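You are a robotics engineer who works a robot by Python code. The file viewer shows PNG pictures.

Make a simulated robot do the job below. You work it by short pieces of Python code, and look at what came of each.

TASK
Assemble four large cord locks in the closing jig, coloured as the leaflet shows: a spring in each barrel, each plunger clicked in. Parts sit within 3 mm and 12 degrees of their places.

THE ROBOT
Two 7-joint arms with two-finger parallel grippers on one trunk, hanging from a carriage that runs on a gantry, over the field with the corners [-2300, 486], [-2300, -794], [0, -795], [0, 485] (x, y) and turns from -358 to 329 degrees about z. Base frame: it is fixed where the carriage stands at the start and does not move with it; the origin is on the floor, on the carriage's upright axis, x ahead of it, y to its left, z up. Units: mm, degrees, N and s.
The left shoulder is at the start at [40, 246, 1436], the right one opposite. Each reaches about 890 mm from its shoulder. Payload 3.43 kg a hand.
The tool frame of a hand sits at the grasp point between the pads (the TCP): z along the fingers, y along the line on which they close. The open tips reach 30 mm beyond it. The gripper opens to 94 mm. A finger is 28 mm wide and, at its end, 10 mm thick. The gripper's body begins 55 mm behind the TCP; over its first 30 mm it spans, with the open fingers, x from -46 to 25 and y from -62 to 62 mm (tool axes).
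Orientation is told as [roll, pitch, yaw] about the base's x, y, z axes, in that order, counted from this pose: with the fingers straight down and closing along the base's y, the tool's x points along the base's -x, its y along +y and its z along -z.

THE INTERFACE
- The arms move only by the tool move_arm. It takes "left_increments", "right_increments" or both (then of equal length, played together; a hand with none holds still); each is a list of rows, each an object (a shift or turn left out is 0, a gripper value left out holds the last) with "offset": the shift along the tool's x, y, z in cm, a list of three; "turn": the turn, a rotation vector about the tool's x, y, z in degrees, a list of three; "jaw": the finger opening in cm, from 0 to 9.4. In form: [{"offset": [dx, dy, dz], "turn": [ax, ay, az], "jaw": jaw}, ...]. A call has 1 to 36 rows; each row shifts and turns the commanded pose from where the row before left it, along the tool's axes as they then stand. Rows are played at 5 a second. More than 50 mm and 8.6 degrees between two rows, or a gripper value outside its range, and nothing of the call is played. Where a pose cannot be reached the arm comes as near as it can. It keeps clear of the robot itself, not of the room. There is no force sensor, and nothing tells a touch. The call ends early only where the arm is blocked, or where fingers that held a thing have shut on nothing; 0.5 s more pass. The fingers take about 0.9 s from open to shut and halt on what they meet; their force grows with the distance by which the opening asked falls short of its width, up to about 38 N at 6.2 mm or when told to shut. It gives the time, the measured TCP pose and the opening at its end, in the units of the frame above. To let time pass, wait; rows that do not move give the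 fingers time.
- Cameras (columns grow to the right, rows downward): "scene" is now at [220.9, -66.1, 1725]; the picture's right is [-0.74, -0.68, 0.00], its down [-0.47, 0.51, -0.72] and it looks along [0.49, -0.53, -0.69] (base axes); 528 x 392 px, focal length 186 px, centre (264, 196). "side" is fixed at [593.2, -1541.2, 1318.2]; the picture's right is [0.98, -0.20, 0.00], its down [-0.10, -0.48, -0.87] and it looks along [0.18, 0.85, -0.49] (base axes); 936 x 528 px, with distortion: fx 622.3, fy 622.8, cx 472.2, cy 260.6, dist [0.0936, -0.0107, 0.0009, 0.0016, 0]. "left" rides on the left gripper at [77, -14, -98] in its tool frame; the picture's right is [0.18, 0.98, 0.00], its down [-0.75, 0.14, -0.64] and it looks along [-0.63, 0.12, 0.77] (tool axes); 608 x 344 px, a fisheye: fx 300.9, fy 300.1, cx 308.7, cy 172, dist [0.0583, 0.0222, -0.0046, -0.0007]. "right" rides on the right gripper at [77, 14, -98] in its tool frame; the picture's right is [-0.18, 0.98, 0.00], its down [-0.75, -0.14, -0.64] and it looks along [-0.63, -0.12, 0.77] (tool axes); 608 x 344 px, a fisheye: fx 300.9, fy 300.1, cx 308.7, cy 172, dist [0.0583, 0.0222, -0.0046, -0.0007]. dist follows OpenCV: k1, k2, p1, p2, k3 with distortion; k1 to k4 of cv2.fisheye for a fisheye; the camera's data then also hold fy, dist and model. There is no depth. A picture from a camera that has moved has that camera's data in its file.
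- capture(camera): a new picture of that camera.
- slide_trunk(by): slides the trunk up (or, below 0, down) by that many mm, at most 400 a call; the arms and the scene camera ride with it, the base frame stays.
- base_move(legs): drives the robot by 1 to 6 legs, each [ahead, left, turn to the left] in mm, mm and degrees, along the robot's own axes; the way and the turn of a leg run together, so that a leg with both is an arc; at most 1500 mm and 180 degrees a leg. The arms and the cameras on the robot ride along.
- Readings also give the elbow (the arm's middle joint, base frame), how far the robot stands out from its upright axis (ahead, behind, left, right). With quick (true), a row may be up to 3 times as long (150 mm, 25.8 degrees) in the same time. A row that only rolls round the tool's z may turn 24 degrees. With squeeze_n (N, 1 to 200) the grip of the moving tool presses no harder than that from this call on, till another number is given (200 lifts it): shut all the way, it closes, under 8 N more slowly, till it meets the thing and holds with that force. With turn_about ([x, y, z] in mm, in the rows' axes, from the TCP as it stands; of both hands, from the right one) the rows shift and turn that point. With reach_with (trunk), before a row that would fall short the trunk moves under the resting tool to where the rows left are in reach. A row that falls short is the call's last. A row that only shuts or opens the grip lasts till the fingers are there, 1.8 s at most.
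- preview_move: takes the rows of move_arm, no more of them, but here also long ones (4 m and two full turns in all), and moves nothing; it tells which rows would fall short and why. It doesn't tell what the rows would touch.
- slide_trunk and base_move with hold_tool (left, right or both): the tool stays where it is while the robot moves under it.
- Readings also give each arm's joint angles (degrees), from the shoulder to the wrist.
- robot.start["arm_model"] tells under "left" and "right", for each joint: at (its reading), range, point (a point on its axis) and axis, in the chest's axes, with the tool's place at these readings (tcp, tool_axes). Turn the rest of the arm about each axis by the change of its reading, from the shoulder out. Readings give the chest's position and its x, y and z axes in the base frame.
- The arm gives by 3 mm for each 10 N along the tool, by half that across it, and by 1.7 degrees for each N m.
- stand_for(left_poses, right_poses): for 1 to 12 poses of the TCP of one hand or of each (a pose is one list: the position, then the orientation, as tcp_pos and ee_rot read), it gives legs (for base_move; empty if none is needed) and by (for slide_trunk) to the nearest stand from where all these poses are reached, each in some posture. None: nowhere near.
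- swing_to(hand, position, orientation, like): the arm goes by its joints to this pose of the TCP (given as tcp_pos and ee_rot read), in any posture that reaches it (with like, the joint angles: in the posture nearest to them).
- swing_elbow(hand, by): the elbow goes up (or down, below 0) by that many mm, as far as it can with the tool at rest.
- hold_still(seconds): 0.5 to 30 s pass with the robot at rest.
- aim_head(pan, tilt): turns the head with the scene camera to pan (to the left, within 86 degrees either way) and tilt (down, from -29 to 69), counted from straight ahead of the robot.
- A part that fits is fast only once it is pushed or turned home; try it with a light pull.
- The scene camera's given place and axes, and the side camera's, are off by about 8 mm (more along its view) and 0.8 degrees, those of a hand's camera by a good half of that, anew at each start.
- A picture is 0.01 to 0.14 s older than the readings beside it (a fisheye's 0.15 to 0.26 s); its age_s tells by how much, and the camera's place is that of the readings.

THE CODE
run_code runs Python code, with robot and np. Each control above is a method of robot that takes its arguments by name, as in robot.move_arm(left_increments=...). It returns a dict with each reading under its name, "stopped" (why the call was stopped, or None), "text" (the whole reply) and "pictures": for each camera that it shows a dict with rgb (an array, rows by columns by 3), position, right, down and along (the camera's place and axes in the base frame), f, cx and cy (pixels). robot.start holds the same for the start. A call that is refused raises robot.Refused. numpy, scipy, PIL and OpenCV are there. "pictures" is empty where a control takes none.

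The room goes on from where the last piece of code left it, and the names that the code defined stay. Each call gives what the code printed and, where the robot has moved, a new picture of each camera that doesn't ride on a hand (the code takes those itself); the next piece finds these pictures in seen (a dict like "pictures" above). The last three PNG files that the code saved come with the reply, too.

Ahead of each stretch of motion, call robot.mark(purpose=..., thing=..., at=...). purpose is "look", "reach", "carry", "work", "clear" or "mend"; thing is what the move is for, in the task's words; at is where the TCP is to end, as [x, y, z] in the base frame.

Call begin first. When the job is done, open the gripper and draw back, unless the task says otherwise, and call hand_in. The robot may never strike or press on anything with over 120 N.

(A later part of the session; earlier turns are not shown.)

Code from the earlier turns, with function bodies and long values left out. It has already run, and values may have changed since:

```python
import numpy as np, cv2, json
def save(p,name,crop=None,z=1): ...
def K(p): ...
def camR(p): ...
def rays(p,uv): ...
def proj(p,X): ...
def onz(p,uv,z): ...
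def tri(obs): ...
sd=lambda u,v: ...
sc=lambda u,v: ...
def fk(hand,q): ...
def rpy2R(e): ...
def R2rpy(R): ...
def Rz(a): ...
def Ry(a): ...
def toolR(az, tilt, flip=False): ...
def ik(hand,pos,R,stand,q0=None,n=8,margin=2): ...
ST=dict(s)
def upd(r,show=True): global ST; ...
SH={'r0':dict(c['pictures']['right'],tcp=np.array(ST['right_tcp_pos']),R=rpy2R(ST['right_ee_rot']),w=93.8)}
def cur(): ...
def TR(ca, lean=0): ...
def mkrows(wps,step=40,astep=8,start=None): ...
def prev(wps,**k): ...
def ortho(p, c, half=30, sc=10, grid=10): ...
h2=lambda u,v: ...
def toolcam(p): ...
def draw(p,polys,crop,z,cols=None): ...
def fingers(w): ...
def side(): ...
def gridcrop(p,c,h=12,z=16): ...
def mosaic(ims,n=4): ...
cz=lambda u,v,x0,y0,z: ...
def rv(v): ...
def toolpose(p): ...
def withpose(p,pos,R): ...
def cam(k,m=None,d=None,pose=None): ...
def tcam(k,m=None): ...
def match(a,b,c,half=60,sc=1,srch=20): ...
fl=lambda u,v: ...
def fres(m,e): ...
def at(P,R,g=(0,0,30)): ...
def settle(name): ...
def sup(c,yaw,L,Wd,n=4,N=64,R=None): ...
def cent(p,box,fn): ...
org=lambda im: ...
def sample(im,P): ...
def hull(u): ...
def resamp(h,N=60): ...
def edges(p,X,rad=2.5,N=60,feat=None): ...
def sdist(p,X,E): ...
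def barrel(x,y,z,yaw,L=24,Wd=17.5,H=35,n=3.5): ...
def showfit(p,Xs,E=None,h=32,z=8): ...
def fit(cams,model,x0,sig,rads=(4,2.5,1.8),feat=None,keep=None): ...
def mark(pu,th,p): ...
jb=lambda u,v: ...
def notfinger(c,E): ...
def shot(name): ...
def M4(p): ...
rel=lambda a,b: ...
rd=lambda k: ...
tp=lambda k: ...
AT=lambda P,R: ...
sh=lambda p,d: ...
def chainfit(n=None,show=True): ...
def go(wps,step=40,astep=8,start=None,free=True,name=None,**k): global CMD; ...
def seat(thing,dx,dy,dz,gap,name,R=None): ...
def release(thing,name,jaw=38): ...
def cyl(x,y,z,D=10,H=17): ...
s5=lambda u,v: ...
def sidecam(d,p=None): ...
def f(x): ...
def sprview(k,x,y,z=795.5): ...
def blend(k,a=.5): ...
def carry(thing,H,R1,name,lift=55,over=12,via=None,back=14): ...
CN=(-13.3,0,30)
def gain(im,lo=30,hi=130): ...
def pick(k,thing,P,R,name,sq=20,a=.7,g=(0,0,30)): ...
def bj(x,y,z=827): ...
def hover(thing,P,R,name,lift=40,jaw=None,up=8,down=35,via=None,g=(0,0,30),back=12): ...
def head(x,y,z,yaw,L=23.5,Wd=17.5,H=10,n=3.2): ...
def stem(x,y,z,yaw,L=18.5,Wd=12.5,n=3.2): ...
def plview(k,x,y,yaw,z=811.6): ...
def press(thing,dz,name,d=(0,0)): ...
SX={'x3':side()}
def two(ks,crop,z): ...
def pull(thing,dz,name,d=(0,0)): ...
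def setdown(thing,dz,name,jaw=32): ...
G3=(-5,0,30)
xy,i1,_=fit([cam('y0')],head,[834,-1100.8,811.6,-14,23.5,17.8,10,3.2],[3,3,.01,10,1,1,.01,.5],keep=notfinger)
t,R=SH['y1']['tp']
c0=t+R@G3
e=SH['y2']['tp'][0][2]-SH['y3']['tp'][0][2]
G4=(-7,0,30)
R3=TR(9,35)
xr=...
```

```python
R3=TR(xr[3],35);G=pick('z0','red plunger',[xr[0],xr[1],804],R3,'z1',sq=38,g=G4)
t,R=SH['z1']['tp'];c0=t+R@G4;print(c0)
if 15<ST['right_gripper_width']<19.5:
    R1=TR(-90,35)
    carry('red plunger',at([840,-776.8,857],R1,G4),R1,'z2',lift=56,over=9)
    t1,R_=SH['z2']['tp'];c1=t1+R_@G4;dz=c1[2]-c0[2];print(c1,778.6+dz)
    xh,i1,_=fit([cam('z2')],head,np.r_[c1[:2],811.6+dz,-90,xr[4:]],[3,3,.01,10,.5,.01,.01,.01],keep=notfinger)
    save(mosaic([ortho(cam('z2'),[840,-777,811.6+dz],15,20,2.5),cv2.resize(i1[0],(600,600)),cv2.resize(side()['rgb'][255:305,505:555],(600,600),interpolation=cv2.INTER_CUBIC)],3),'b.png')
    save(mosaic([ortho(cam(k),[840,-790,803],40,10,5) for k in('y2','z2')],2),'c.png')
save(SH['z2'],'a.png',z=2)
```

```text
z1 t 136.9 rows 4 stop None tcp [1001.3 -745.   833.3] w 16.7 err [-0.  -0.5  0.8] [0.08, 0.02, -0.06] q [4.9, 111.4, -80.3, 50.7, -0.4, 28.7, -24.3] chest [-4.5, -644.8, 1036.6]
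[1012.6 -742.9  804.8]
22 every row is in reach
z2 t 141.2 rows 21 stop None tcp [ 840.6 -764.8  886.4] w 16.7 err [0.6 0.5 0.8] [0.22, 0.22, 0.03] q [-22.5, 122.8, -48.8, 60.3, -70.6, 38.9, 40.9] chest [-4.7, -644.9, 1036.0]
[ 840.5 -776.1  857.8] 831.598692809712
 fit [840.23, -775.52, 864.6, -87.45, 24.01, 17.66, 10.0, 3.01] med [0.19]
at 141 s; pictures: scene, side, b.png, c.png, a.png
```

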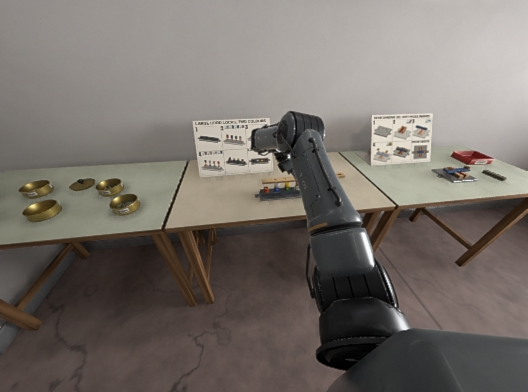

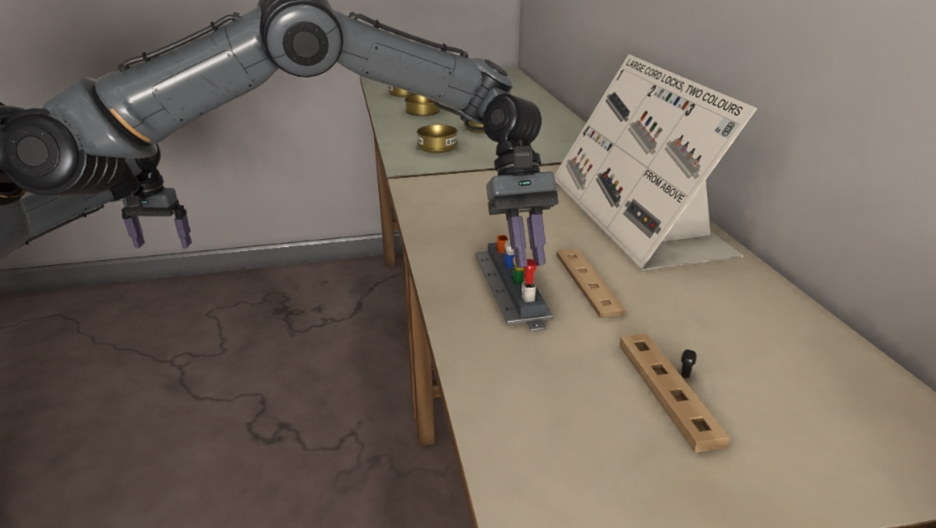

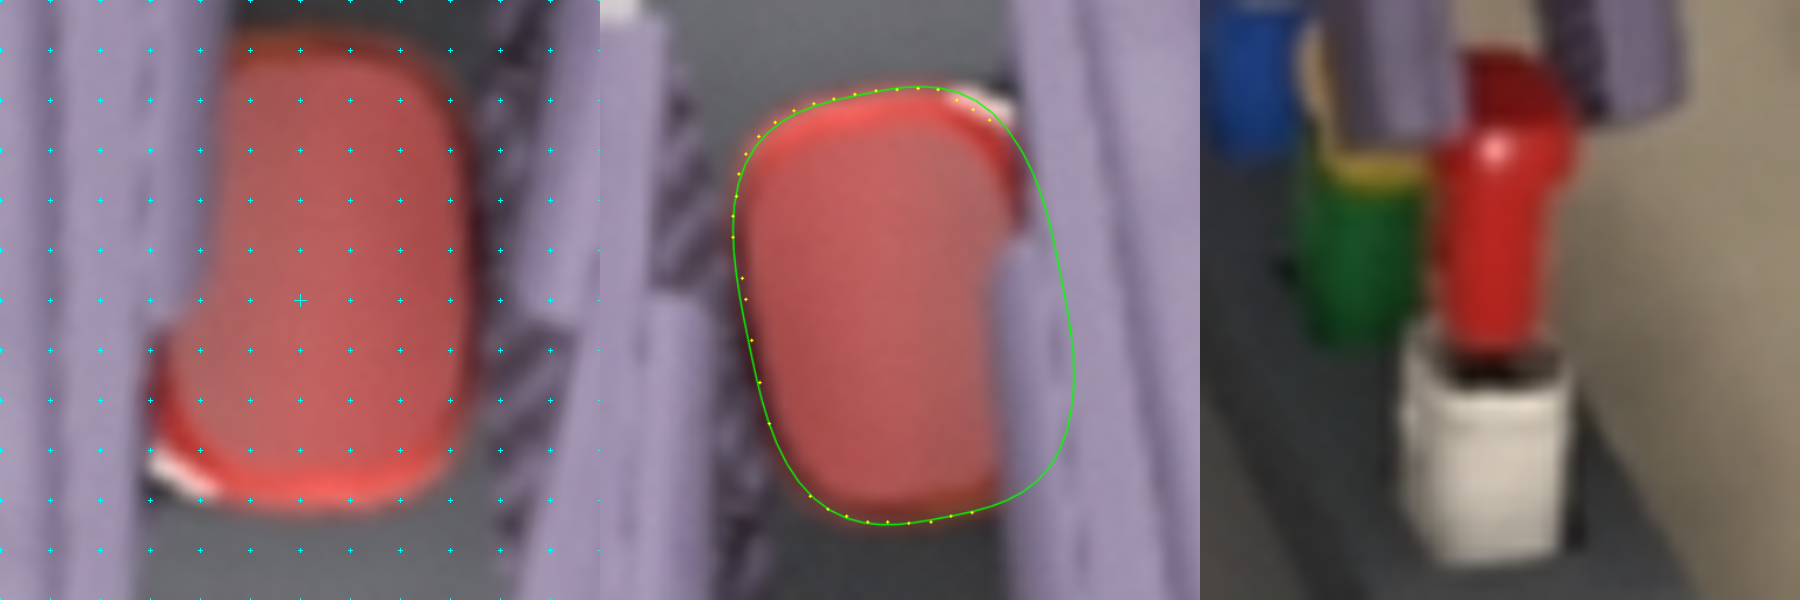

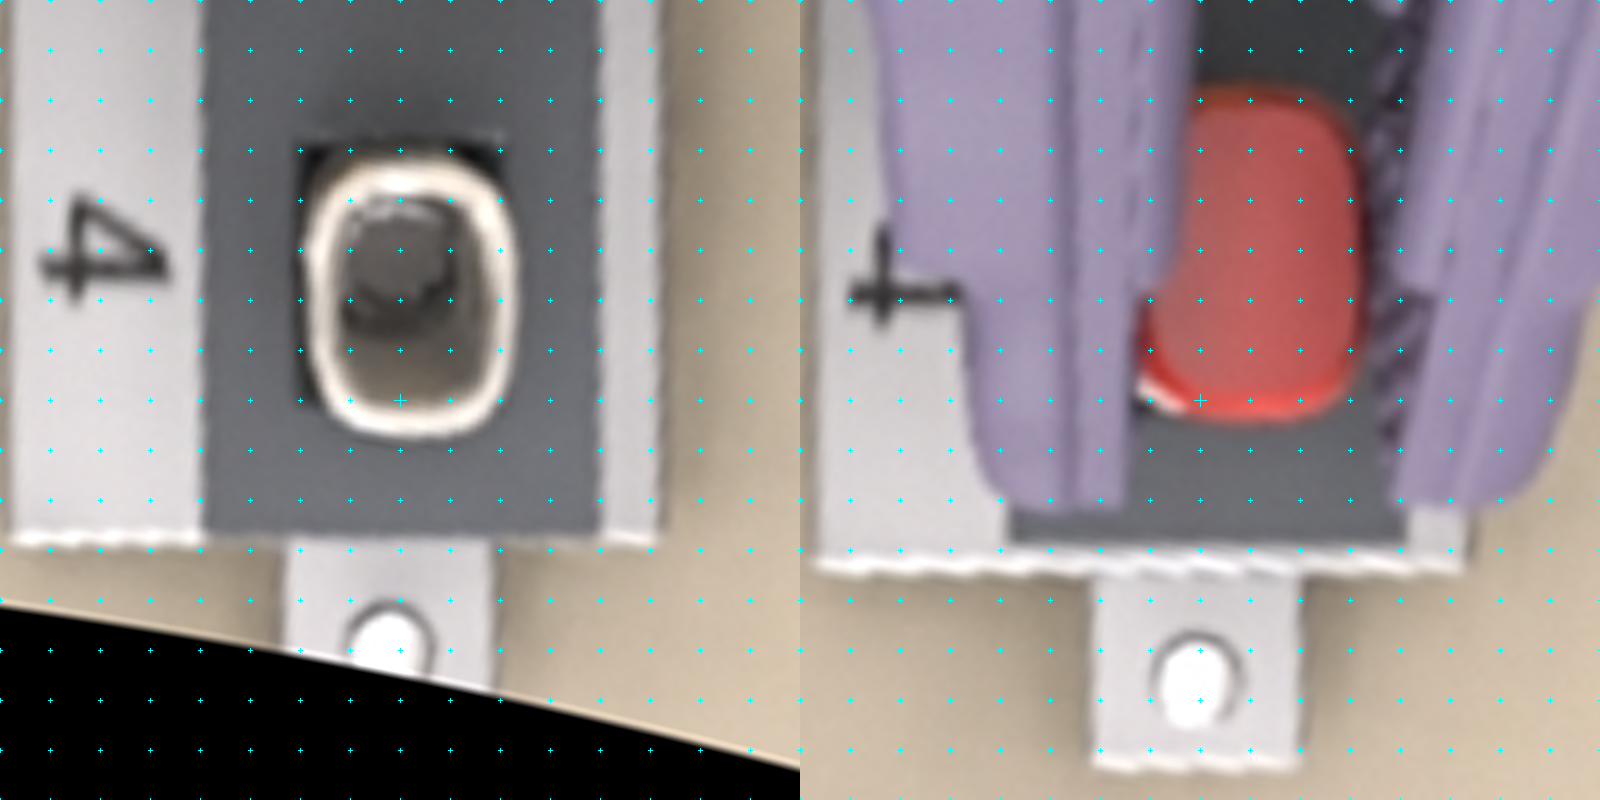

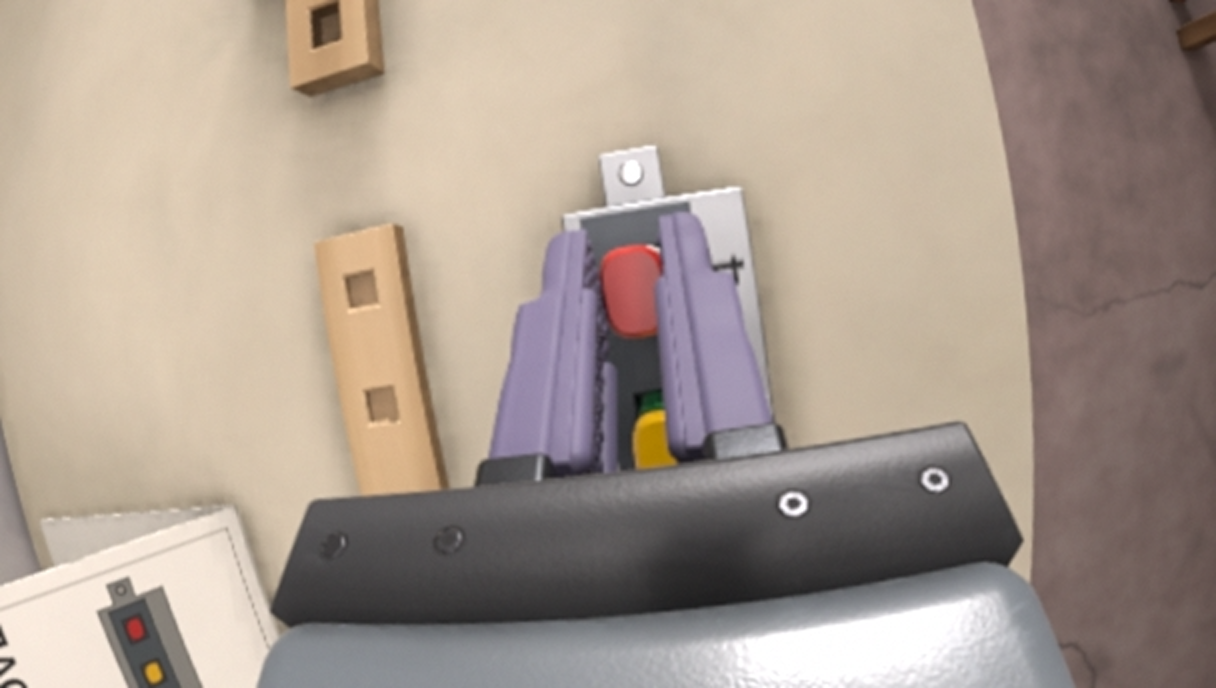

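```python
r=seat('red plunger',-.2,-2.2,21,4.6,'z3');SX['z3']=side()
e=SH['z2']['tp'][0][2]-SH['z3']['tp'][0][2];print('went down',e)
if e>18.3:
    press('red plunger',10.3,'z4',(0,-1.6));SX['z4']=side()
    pull('red plunger',12,'z5',(0,1.6))
    save(two([SH[k] for k in('z3','z4','z5')],(270,80,360,190),6),'a.png');save(two([SX[k] for k in('z3','z4','z5')],(508,253,553,308),12),'c.png')
else: save(SH['z3'],'a.png',(250,60,380,200),6);save(side(),'c.png',(495,240,565,310),12)
```

```text
z3 t 143.2 rows 9 stop None tcp [ 839.2 -766.1  866.6] w 16.7 err [-0.6  1.4  2. ] [0.07, 0.04, 0.09] q [-22.4, 121.1, -47.9, 61.0, -69.8, 36.6, 42.7] chest [-4.4, -644.9, 1036.0]
went down 19.83431653813227
z4 t 144.5 rows 6 stop None tcp [ 840.5 -766.3  864.3] w 16.7 err [ 0.7  2.8 10. ] [-0.18, 0.01, -0.02] q [-22.8, 120.7, -47.6, 60.8, -69.9, 36.3, 42.9] chest [-3.3, -644.0, 1037.2]
z5 t 145.6 rows 5 stop None tcp [ 839.8 -766.7  868. ] w 16.7 err [0.  0.9 1.7] [0.03, -0.14, 0.07] q [-21.9, 121.1, -48.1, 61.1, -69.9, 36.3, 42.6] chest [-4.2, -645.0, 1036.1]
at 146 s; pictures: scene, side, a.png, c.png
```

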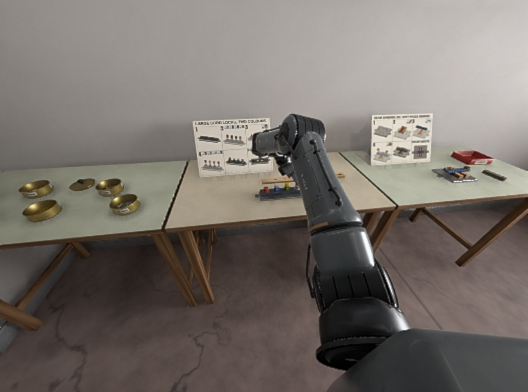

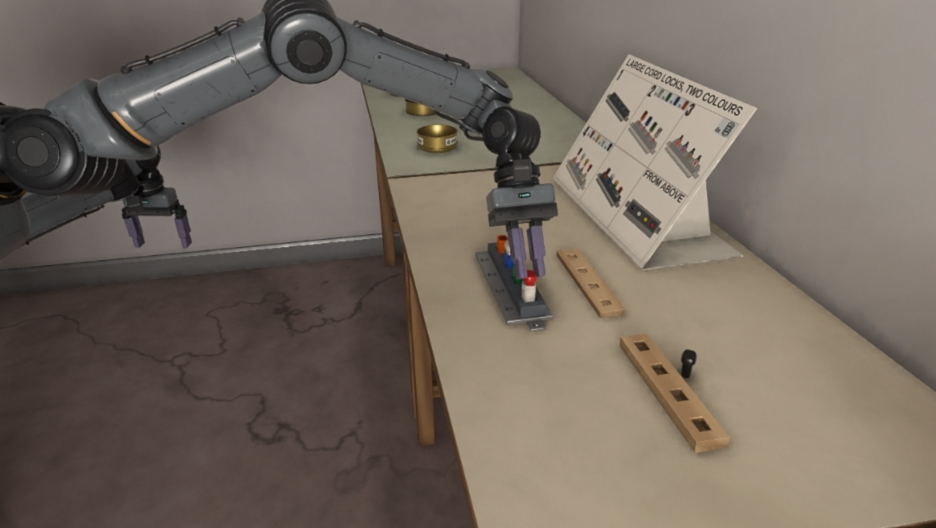

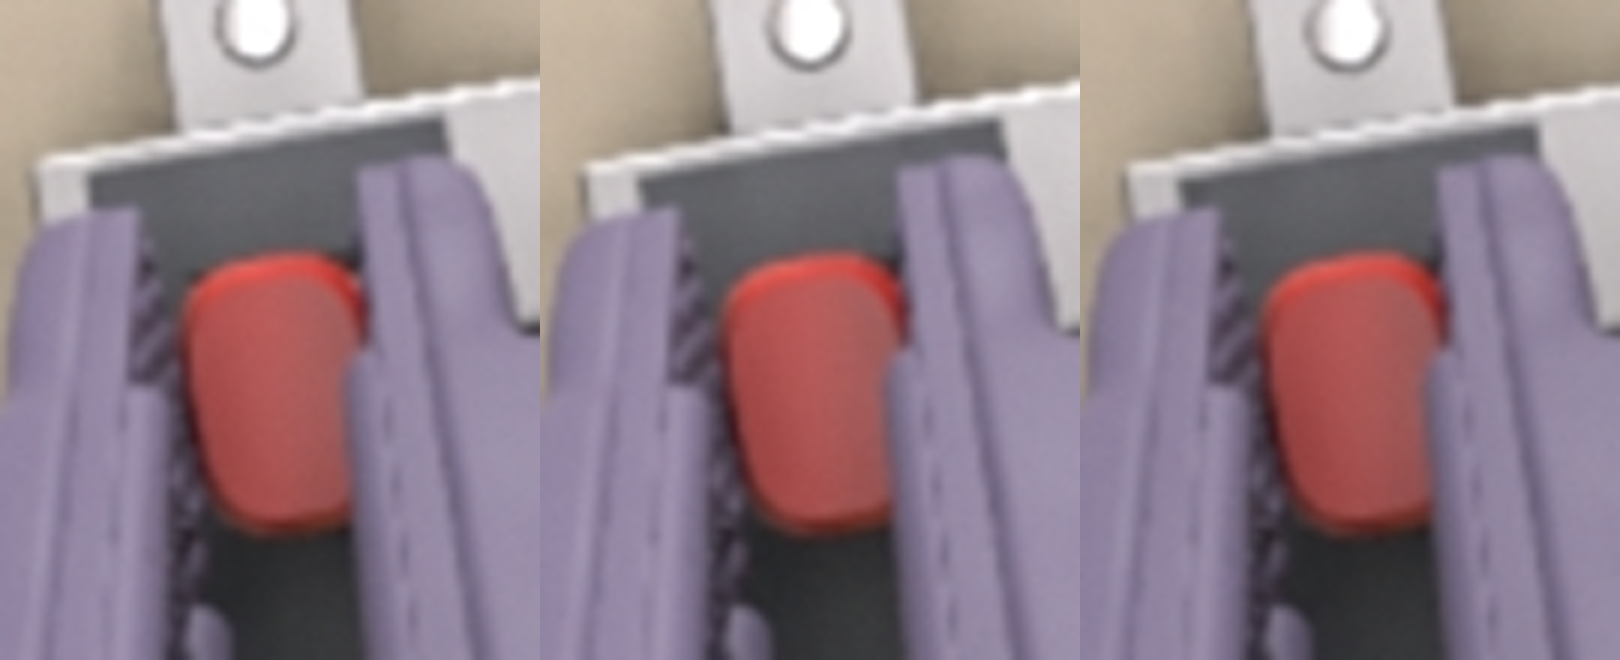

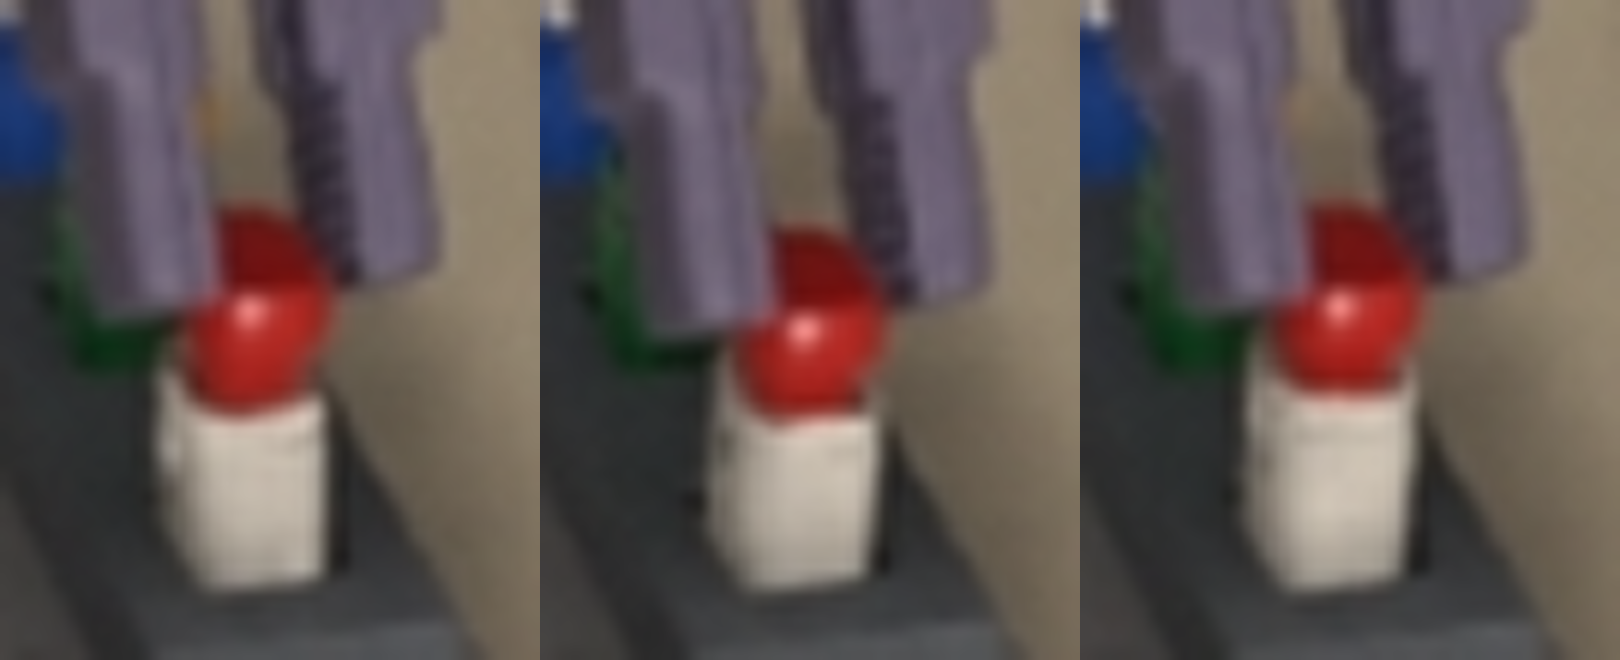

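```python
setdown('red plunger',4.2,'z6')
R3=TR(-33,45)
save(hover('black plunger',[998.3,-966,824],R3,'k0',lift=26,up=14,down=26,g=CN,jaw=38),'a.png',z=2)
xk,i1,_=fit([cam('k0')],head,[998.3,-966,811.6,57,23.5,17.7,10,3],[3,3,.01,10,1,1,.01,.5],rads=(6,4,2.5,1.8),keep=notfinger,feat=lambda im:-im[...,1])
save(plview('k0',xk[0],xk[1],xk[3]),'b.png');save(mosaic(i1,1),'c.png')
```

```text
z6 t 146.7 rows 3 stop None tcp [ 841.  -768.   863.7] w 31.8 err [ 1.2 -0.4  1.6] [0.15, 0.1, 0.16] q [-22.6, 120.7, -47.7, 60.6, -69.7, 36.4, 42.6] chest [-4.7, -645.0, 1036.1]
15 every row is in reach
k0 t 149.6 rows 14 stop None tcp [ 988.2 -961.   854.8] w 37.9 err [-0.2 -1.4  0.2] [-0.35, 0.06, -0.08] q [13.3, 109.2, -104.2, 44.0, -11.5, 20.2, 6.6] chest [-4.5, -645.2, 1036.1]
[ 998.1 -967.6  824.3]
 fit [999.66, -965.9, 811.6, 55.05, 23.22, 16.62, 10.0, 2.94] med [0.14]
at 150 s; pictures: scene, side, a.png, b.png, c.png
```

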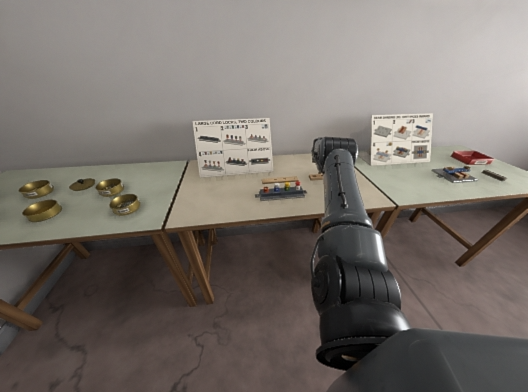

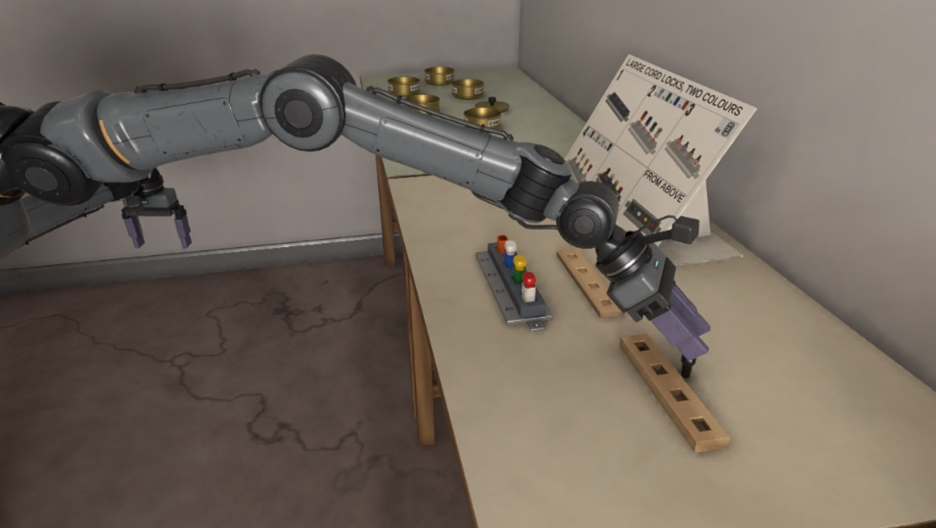

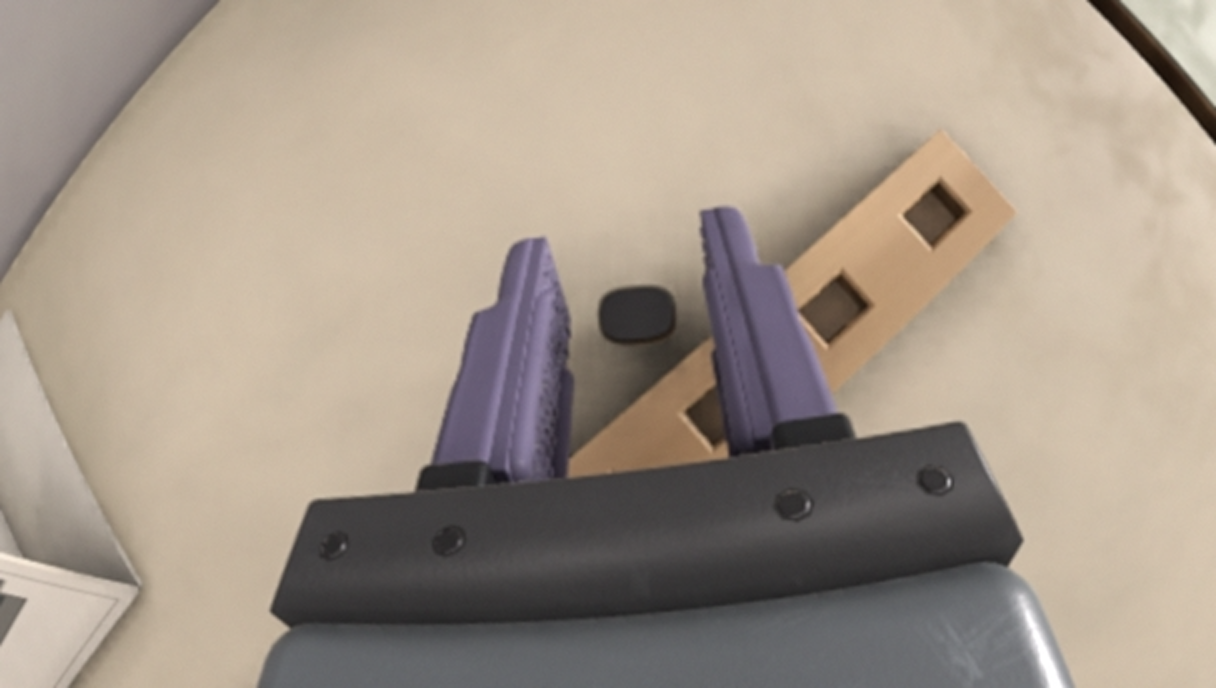

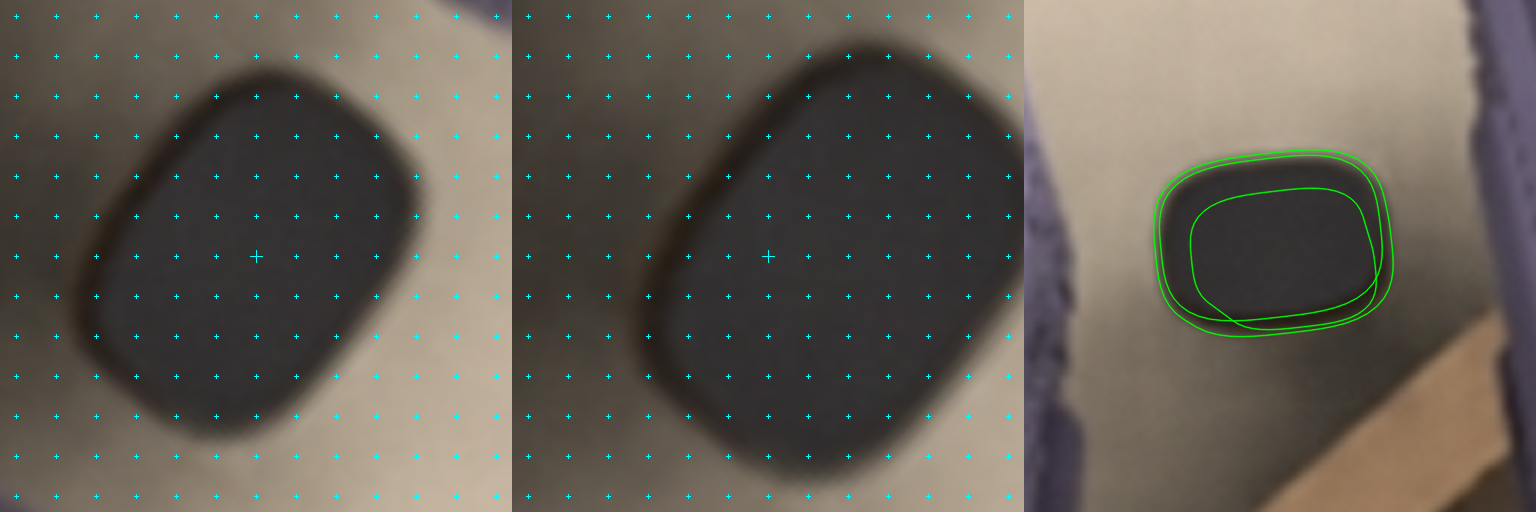

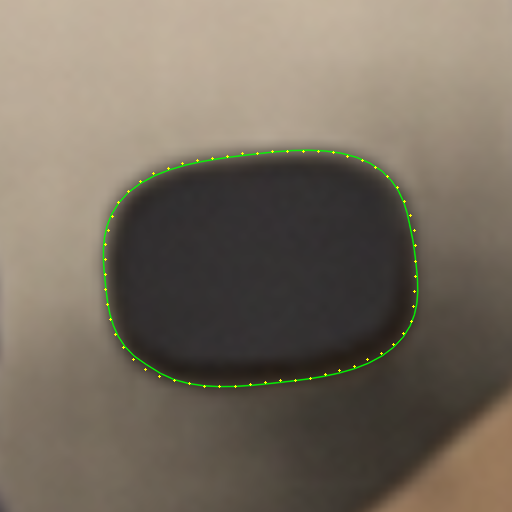

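```python
a=tri([(cam('k0'),h2(834,309)),(cam('y0'),h2(270,62))]);b=tri([(cam('y0'),h2(106,196)),(cam('q0'),h2(1078,446)),(cam('z0'),h2(1105,430))]);print(a,b)
if max(a[0][2],b[0][2])<796.5:
    R3=TR(xk[3]-90,45);G=pick('k0','black plunger',[xk[0]-.2,xk[1]+.1,801],R3,'k1',sq=38,g=CN)
    t,R=SH['k1']['tp'];c0=t+R@CN;print(c0)
    save(SH['k1'],'a.png',z=2);save(plview('k1',c0[0],c0[1],xk[3]),'b.png');save(side(),'c.png',(650,320,720,390),12)
```

```text
(array([  959.7, -1015.1,   793.7]), [0.9, 0.9]) (array([ 960.2, -914.9,  794.5]), [0.7, 1.0, 1.2])
k1 t 151.2 rows 4 stop None tcp [ 989.8 -956.7  831.3] w 23.0 err [-0.   2.4 -0.3] [-0.4, 0.01, 0.25] q [13.4, 105.9, -104.3, 41.6, -12.9, 19.6, 8.1] chest [-4.6, -645.0, 1036.1]
[ 999.5 -963.6  800.8]
at 151 s; pictures: scene, side, a.png, b.png, c.png
```

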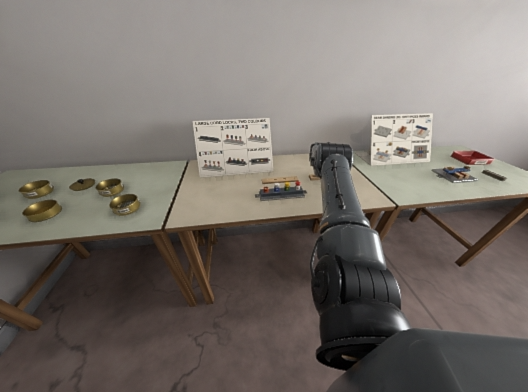

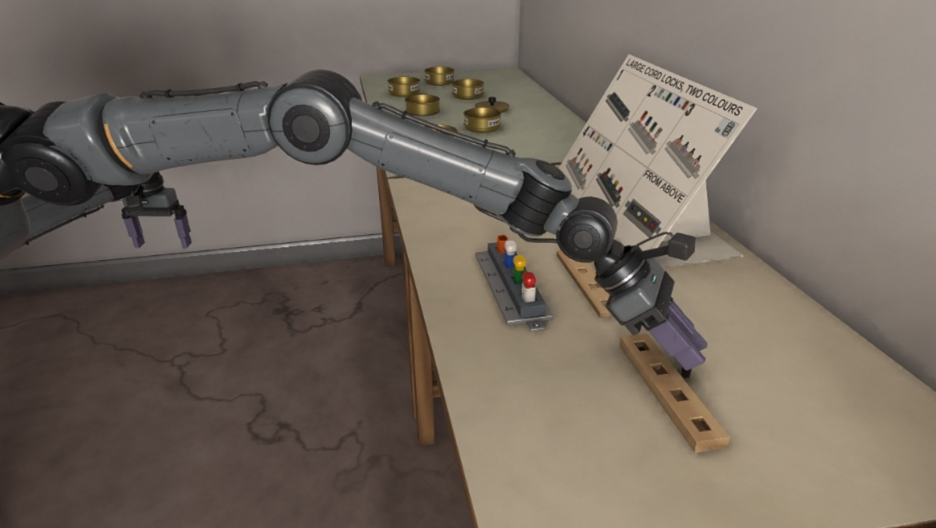

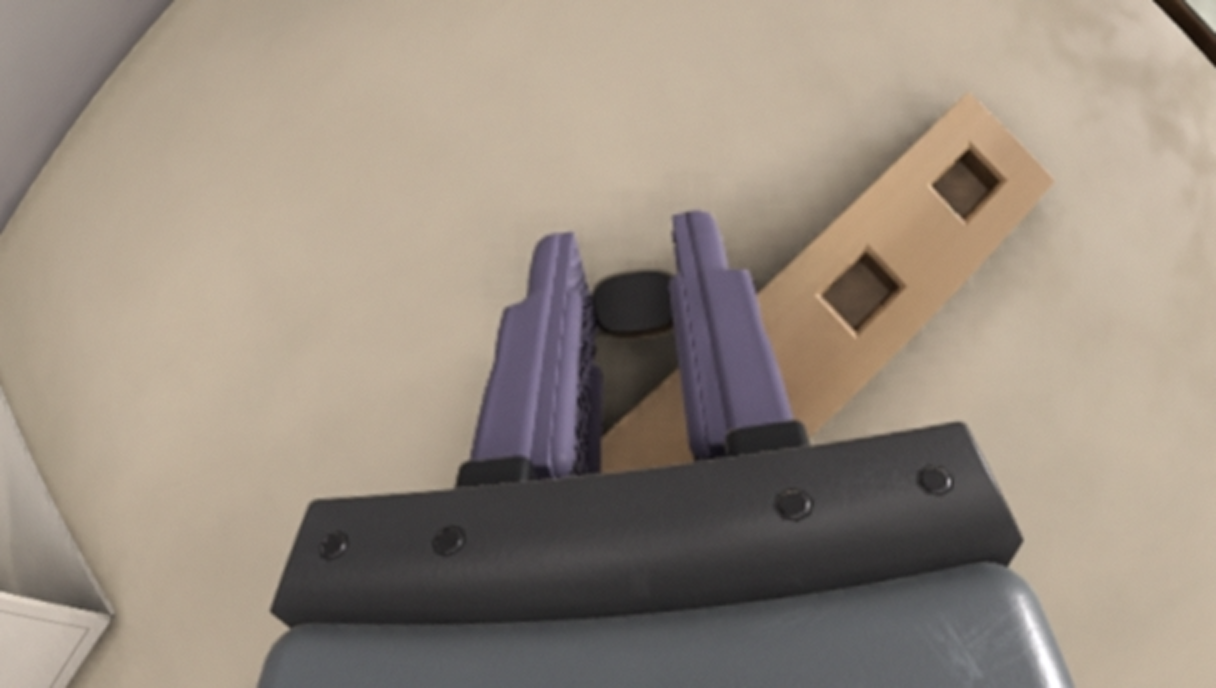

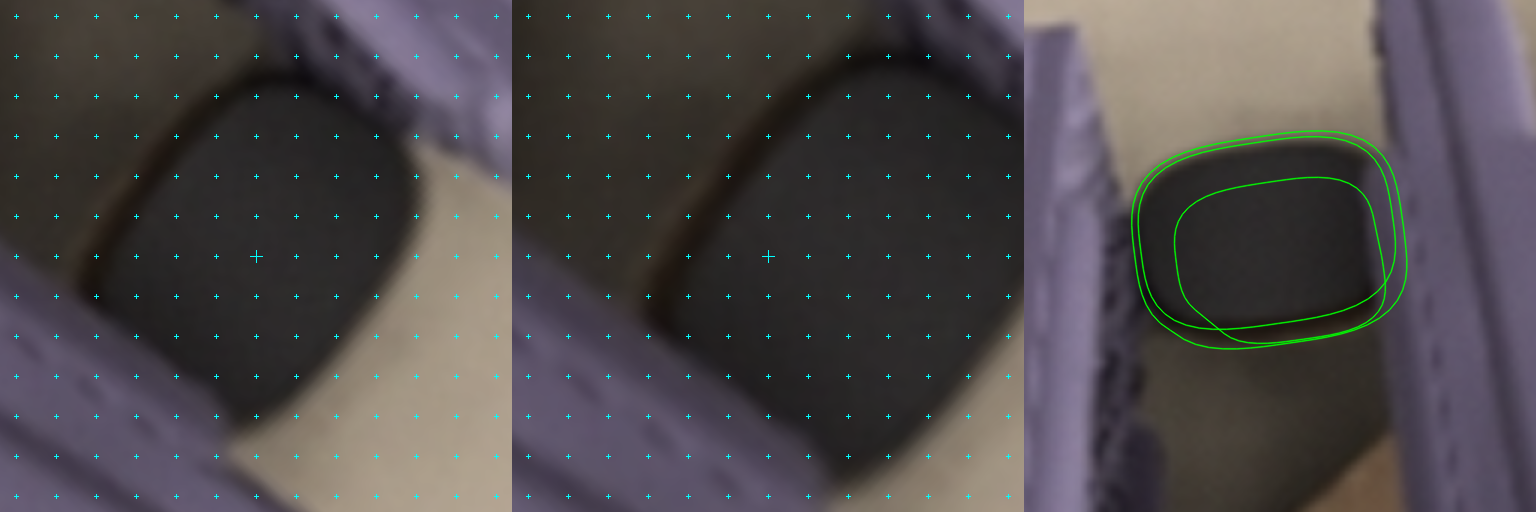

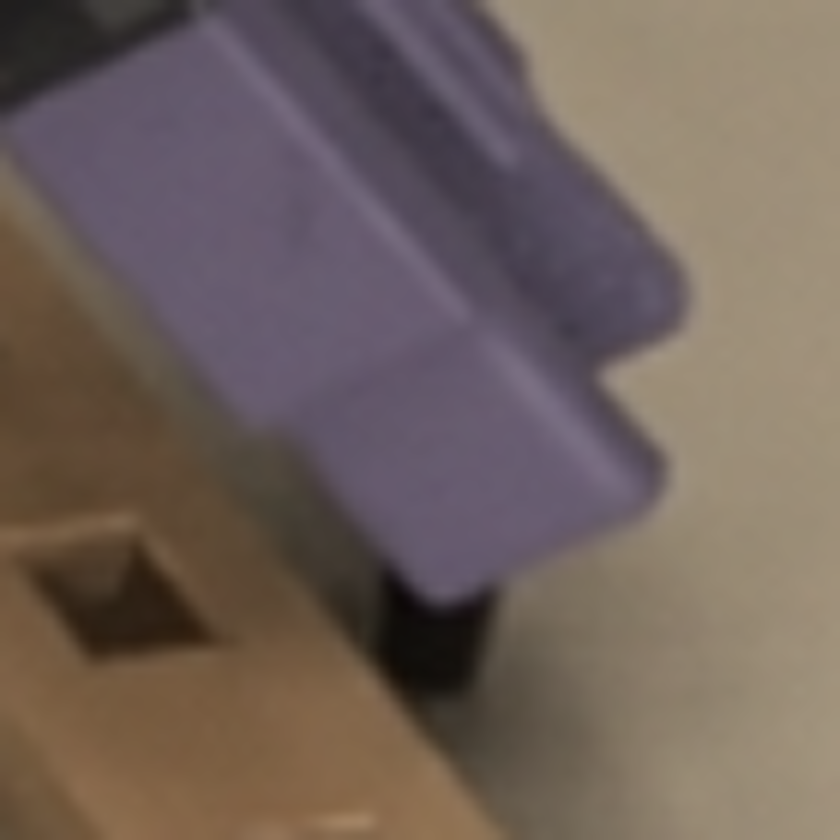

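```python
R1=TR(0,45);H=at([839.6,-621.7,853.5],R1,CN);Rv=TR(-6,45)
t,R=st=chainfit(8,False)
W=[(t+[0,0,15],R),(t+[-3,8,52],R),(at([885,-665,870],Rv,CN),Rv),(H+[12,-5,9],R1),(H+[0,0,3],R1),(H,R1),(H,R1),(H,R1),(H,R1)]
pr=prev(W+[(H-[0,0,32],R1)],start=st)
if 'every row' in pr['text']:
    mark('carry','black plunger',H);go(W,start=st,name='k2')
    t1,R_=SH['k2']['tp'];c1=t1+R_@CN;dz=c1[2]-c0[2];print(c1,778.6+dz)
    save(mosaic([ortho(cam('k2'),[840,-622,827],15,20,2.5),gain(ortho(cam('k2'),[840,-622,811.6+dz],15,20,2.5),0,140),cv2.resize(side()['rgb'][208:258,478:528],(600,600),interpolation=cv2.INTER_CUBIC)],3),'b.png')
    save(mosaic([ortho(cam(k),[835,-615,803],40,10,5) for k in('v4','k2')],2),'c.png')
    save(SH['k2'],'a.png',z=2)
```

```text
18 every row is in reach
k2 t 154.7 rows 17 stop None tcp [ 827.  -621.9  883.6] w 23.0 err [-0.8 -0.2 -0.5] [-0.32, -0.17, 0.1] q [12.3, 137.8, -63.0, 109.6, -27.2, -13.4, -9.5] chest [-4.5, -645.1, 1036.8]
[ 838.9 -622.   853.1] 830.8840983347264
at 155 s; pictures: scene, side, b.png, c.png, a.png
```

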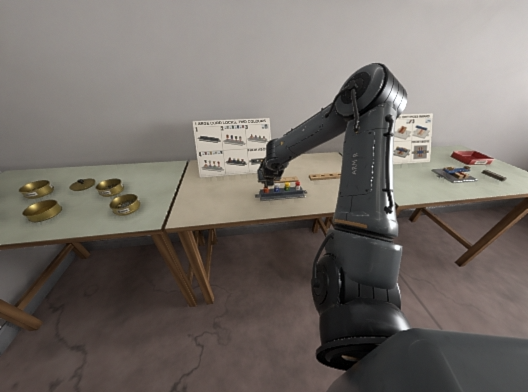

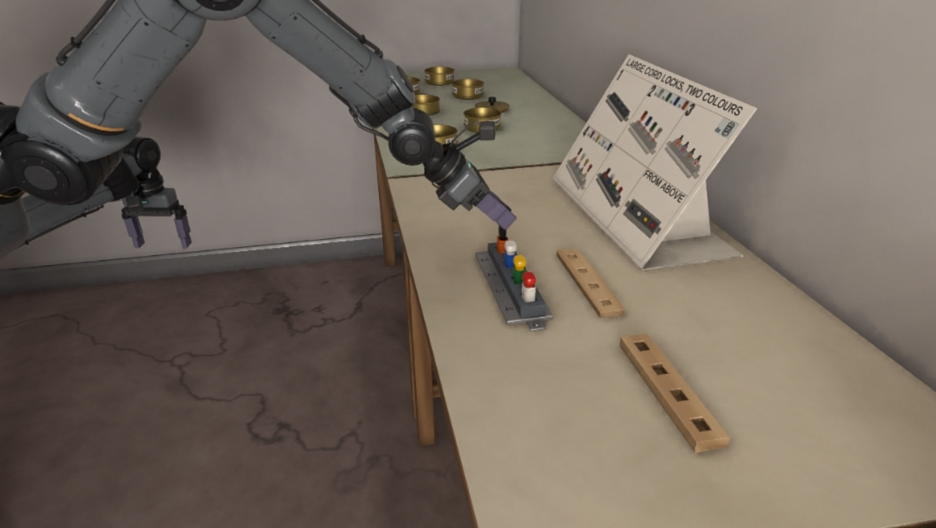

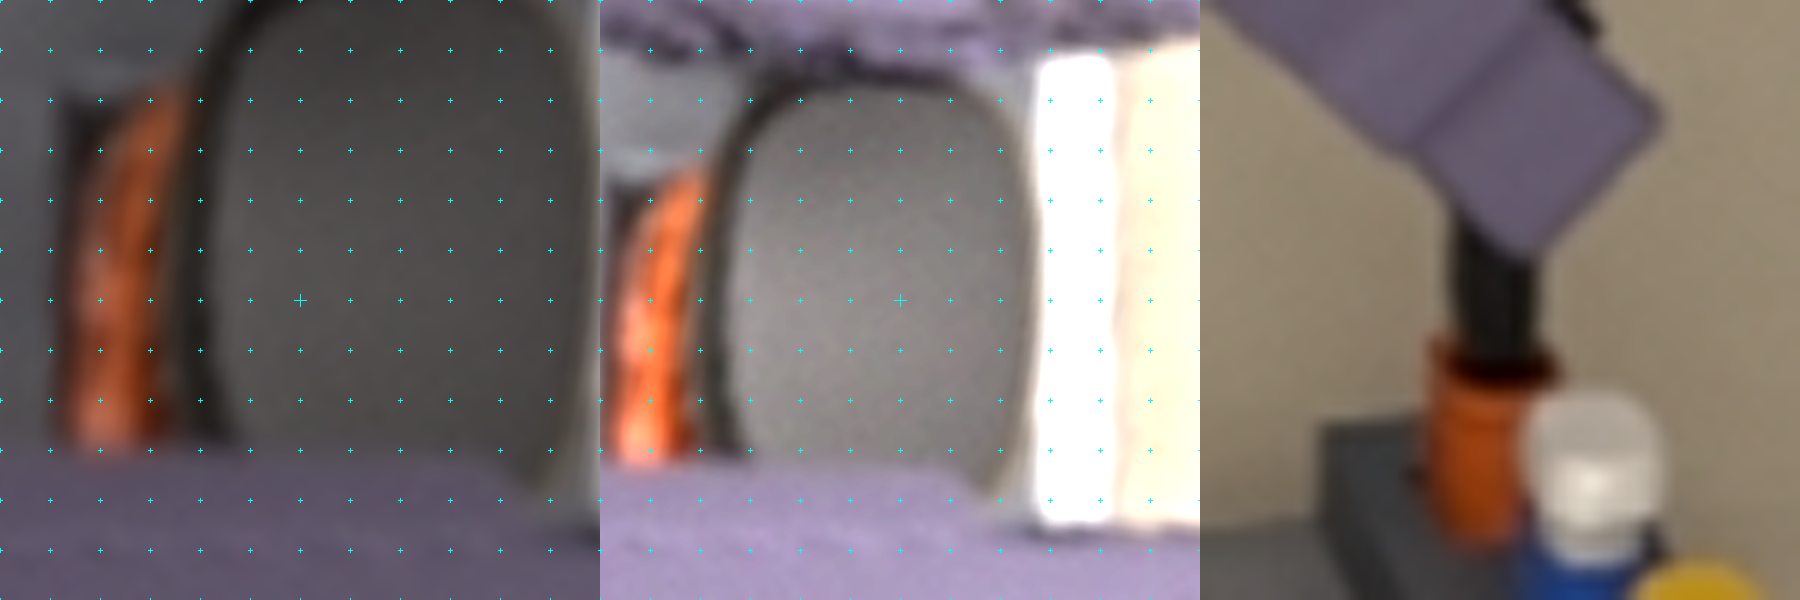

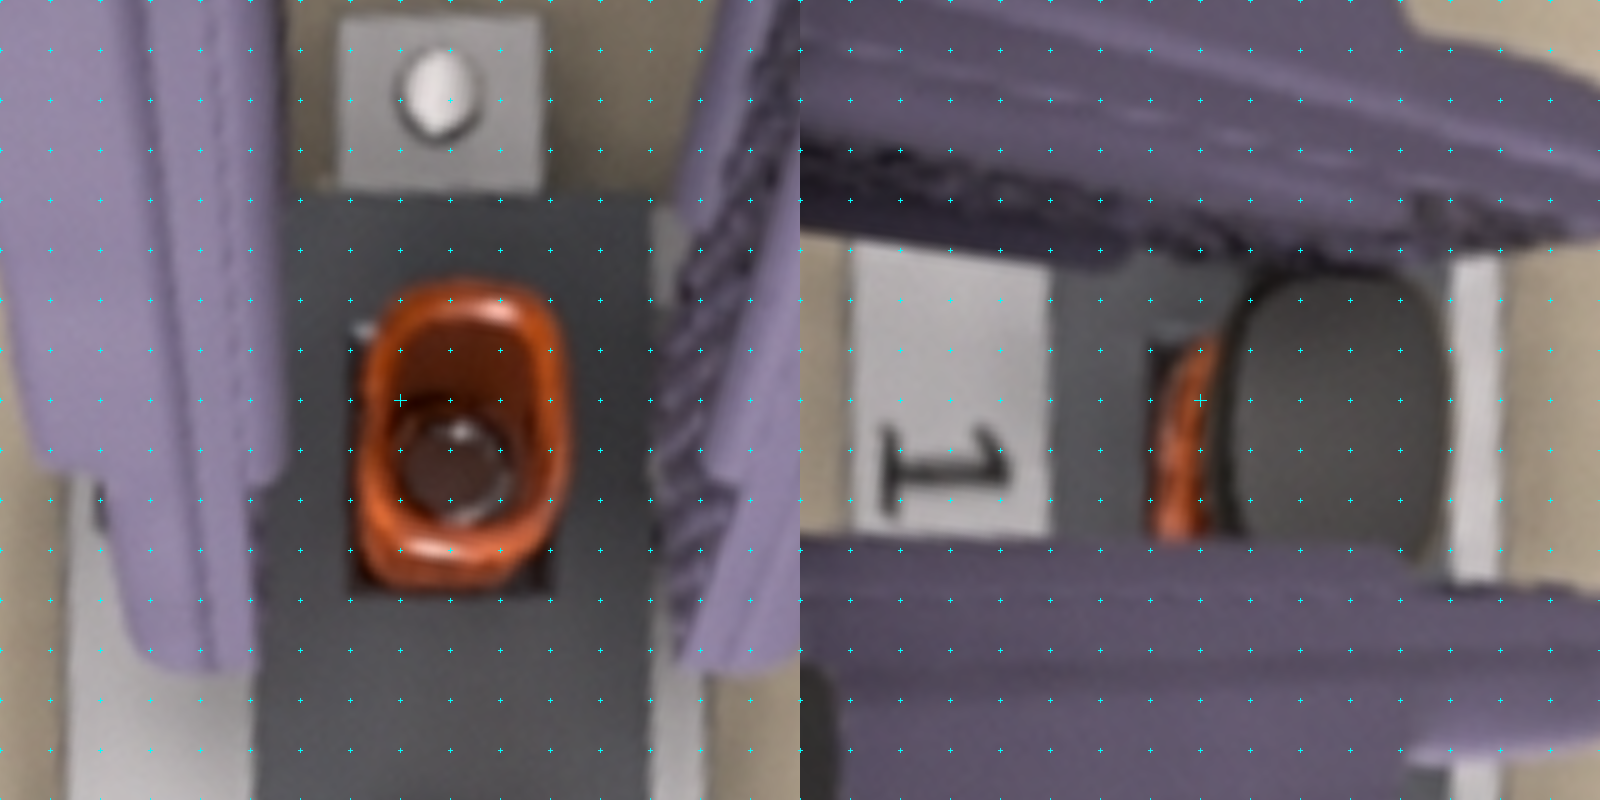

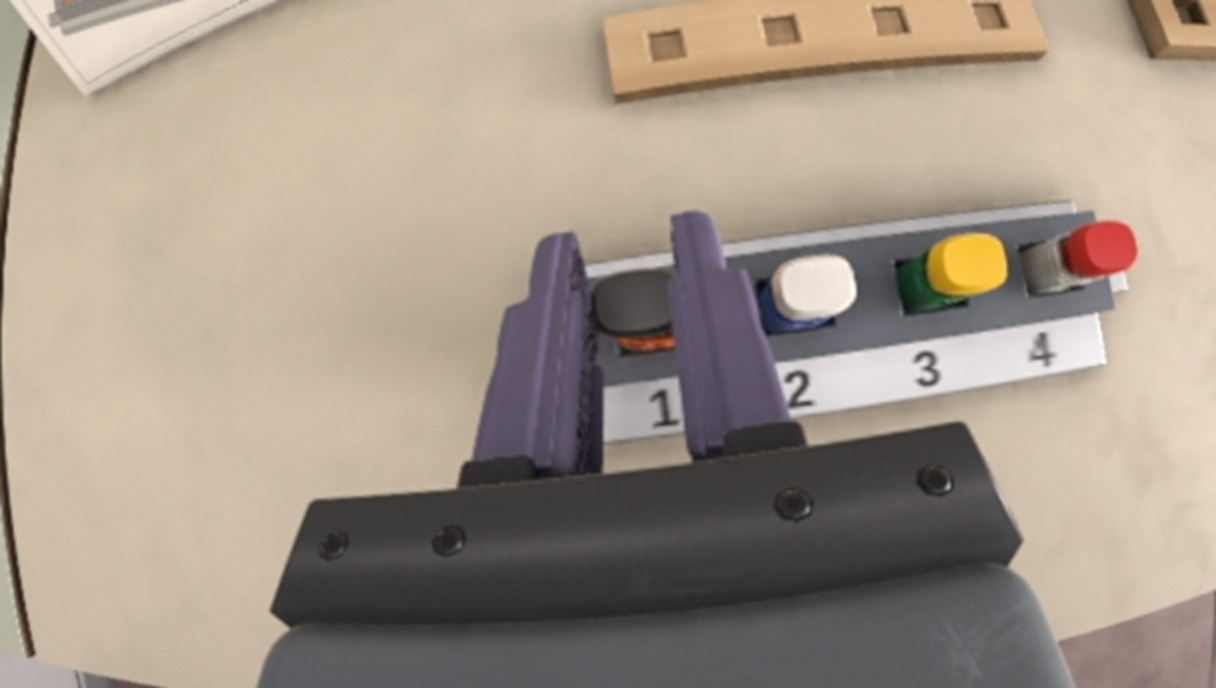

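```python
r=seat('black plunger',.5,0,20,4,'k3');SX['k3']=side()
e=SH['k2']['tp'][0][2]-SH['k3']['tp'][0][2];print('went down',e)
if e>17.5:
    press('black plunger',10,'k4',(1.6,0));SX['k4']=side()
    pull('black plunger',12,'k5',(-1.6,0))
    save(two([SH[k] for k in('k3','k4','k5')],(275,105,365,205),6),'a.png');save(two([SX[k] for k in('k3','k4','k5')],(480,210,525,265),12),'c.png')
else: save(SH['k3'],'a.png',(250,60,380,200),6);save(side(),'c.png',(468,200,538,270),12)
```

```text
k3 t 156.4 rows 8 stop None tcp [ 827.8 -622.4  864.1] w 23.0 err [-0.5 -0.7 -0. ] [-0.29, -0.21, 0.08] q [11.8, 135.6, -63.8, 109.4, -26.4, -15.6, -9.5] chest [-4.5, -645.1, 1036.8]
went down 19.534143816260666
k4 t 157.7 rows 6 stop None tcp [ 829.5 -621.8  862.2] w 22.9 err [-0.4 -0.1  8.1] [-0.23, -0.69, 0.02] q [11.7, 134.9, -63.9, 109.2, -26.2, -16.6, -9.5] chest [-3.6, -643.6, 1036.6]
k5 t 158.8 rows 5 stop None tcp [ 829.  -621.1  865.6] w 22.5 err [ 0.7  0.6 -0.5] [-0.32, -0.49, -0.0] q [11.8, 135.4, -63.5, 109.2, -26.7, -15.8, -9.5] chest [-4.1, -643.7, 1036.5]
at 159 s; pictures: scene, side, a.png, c.png
```

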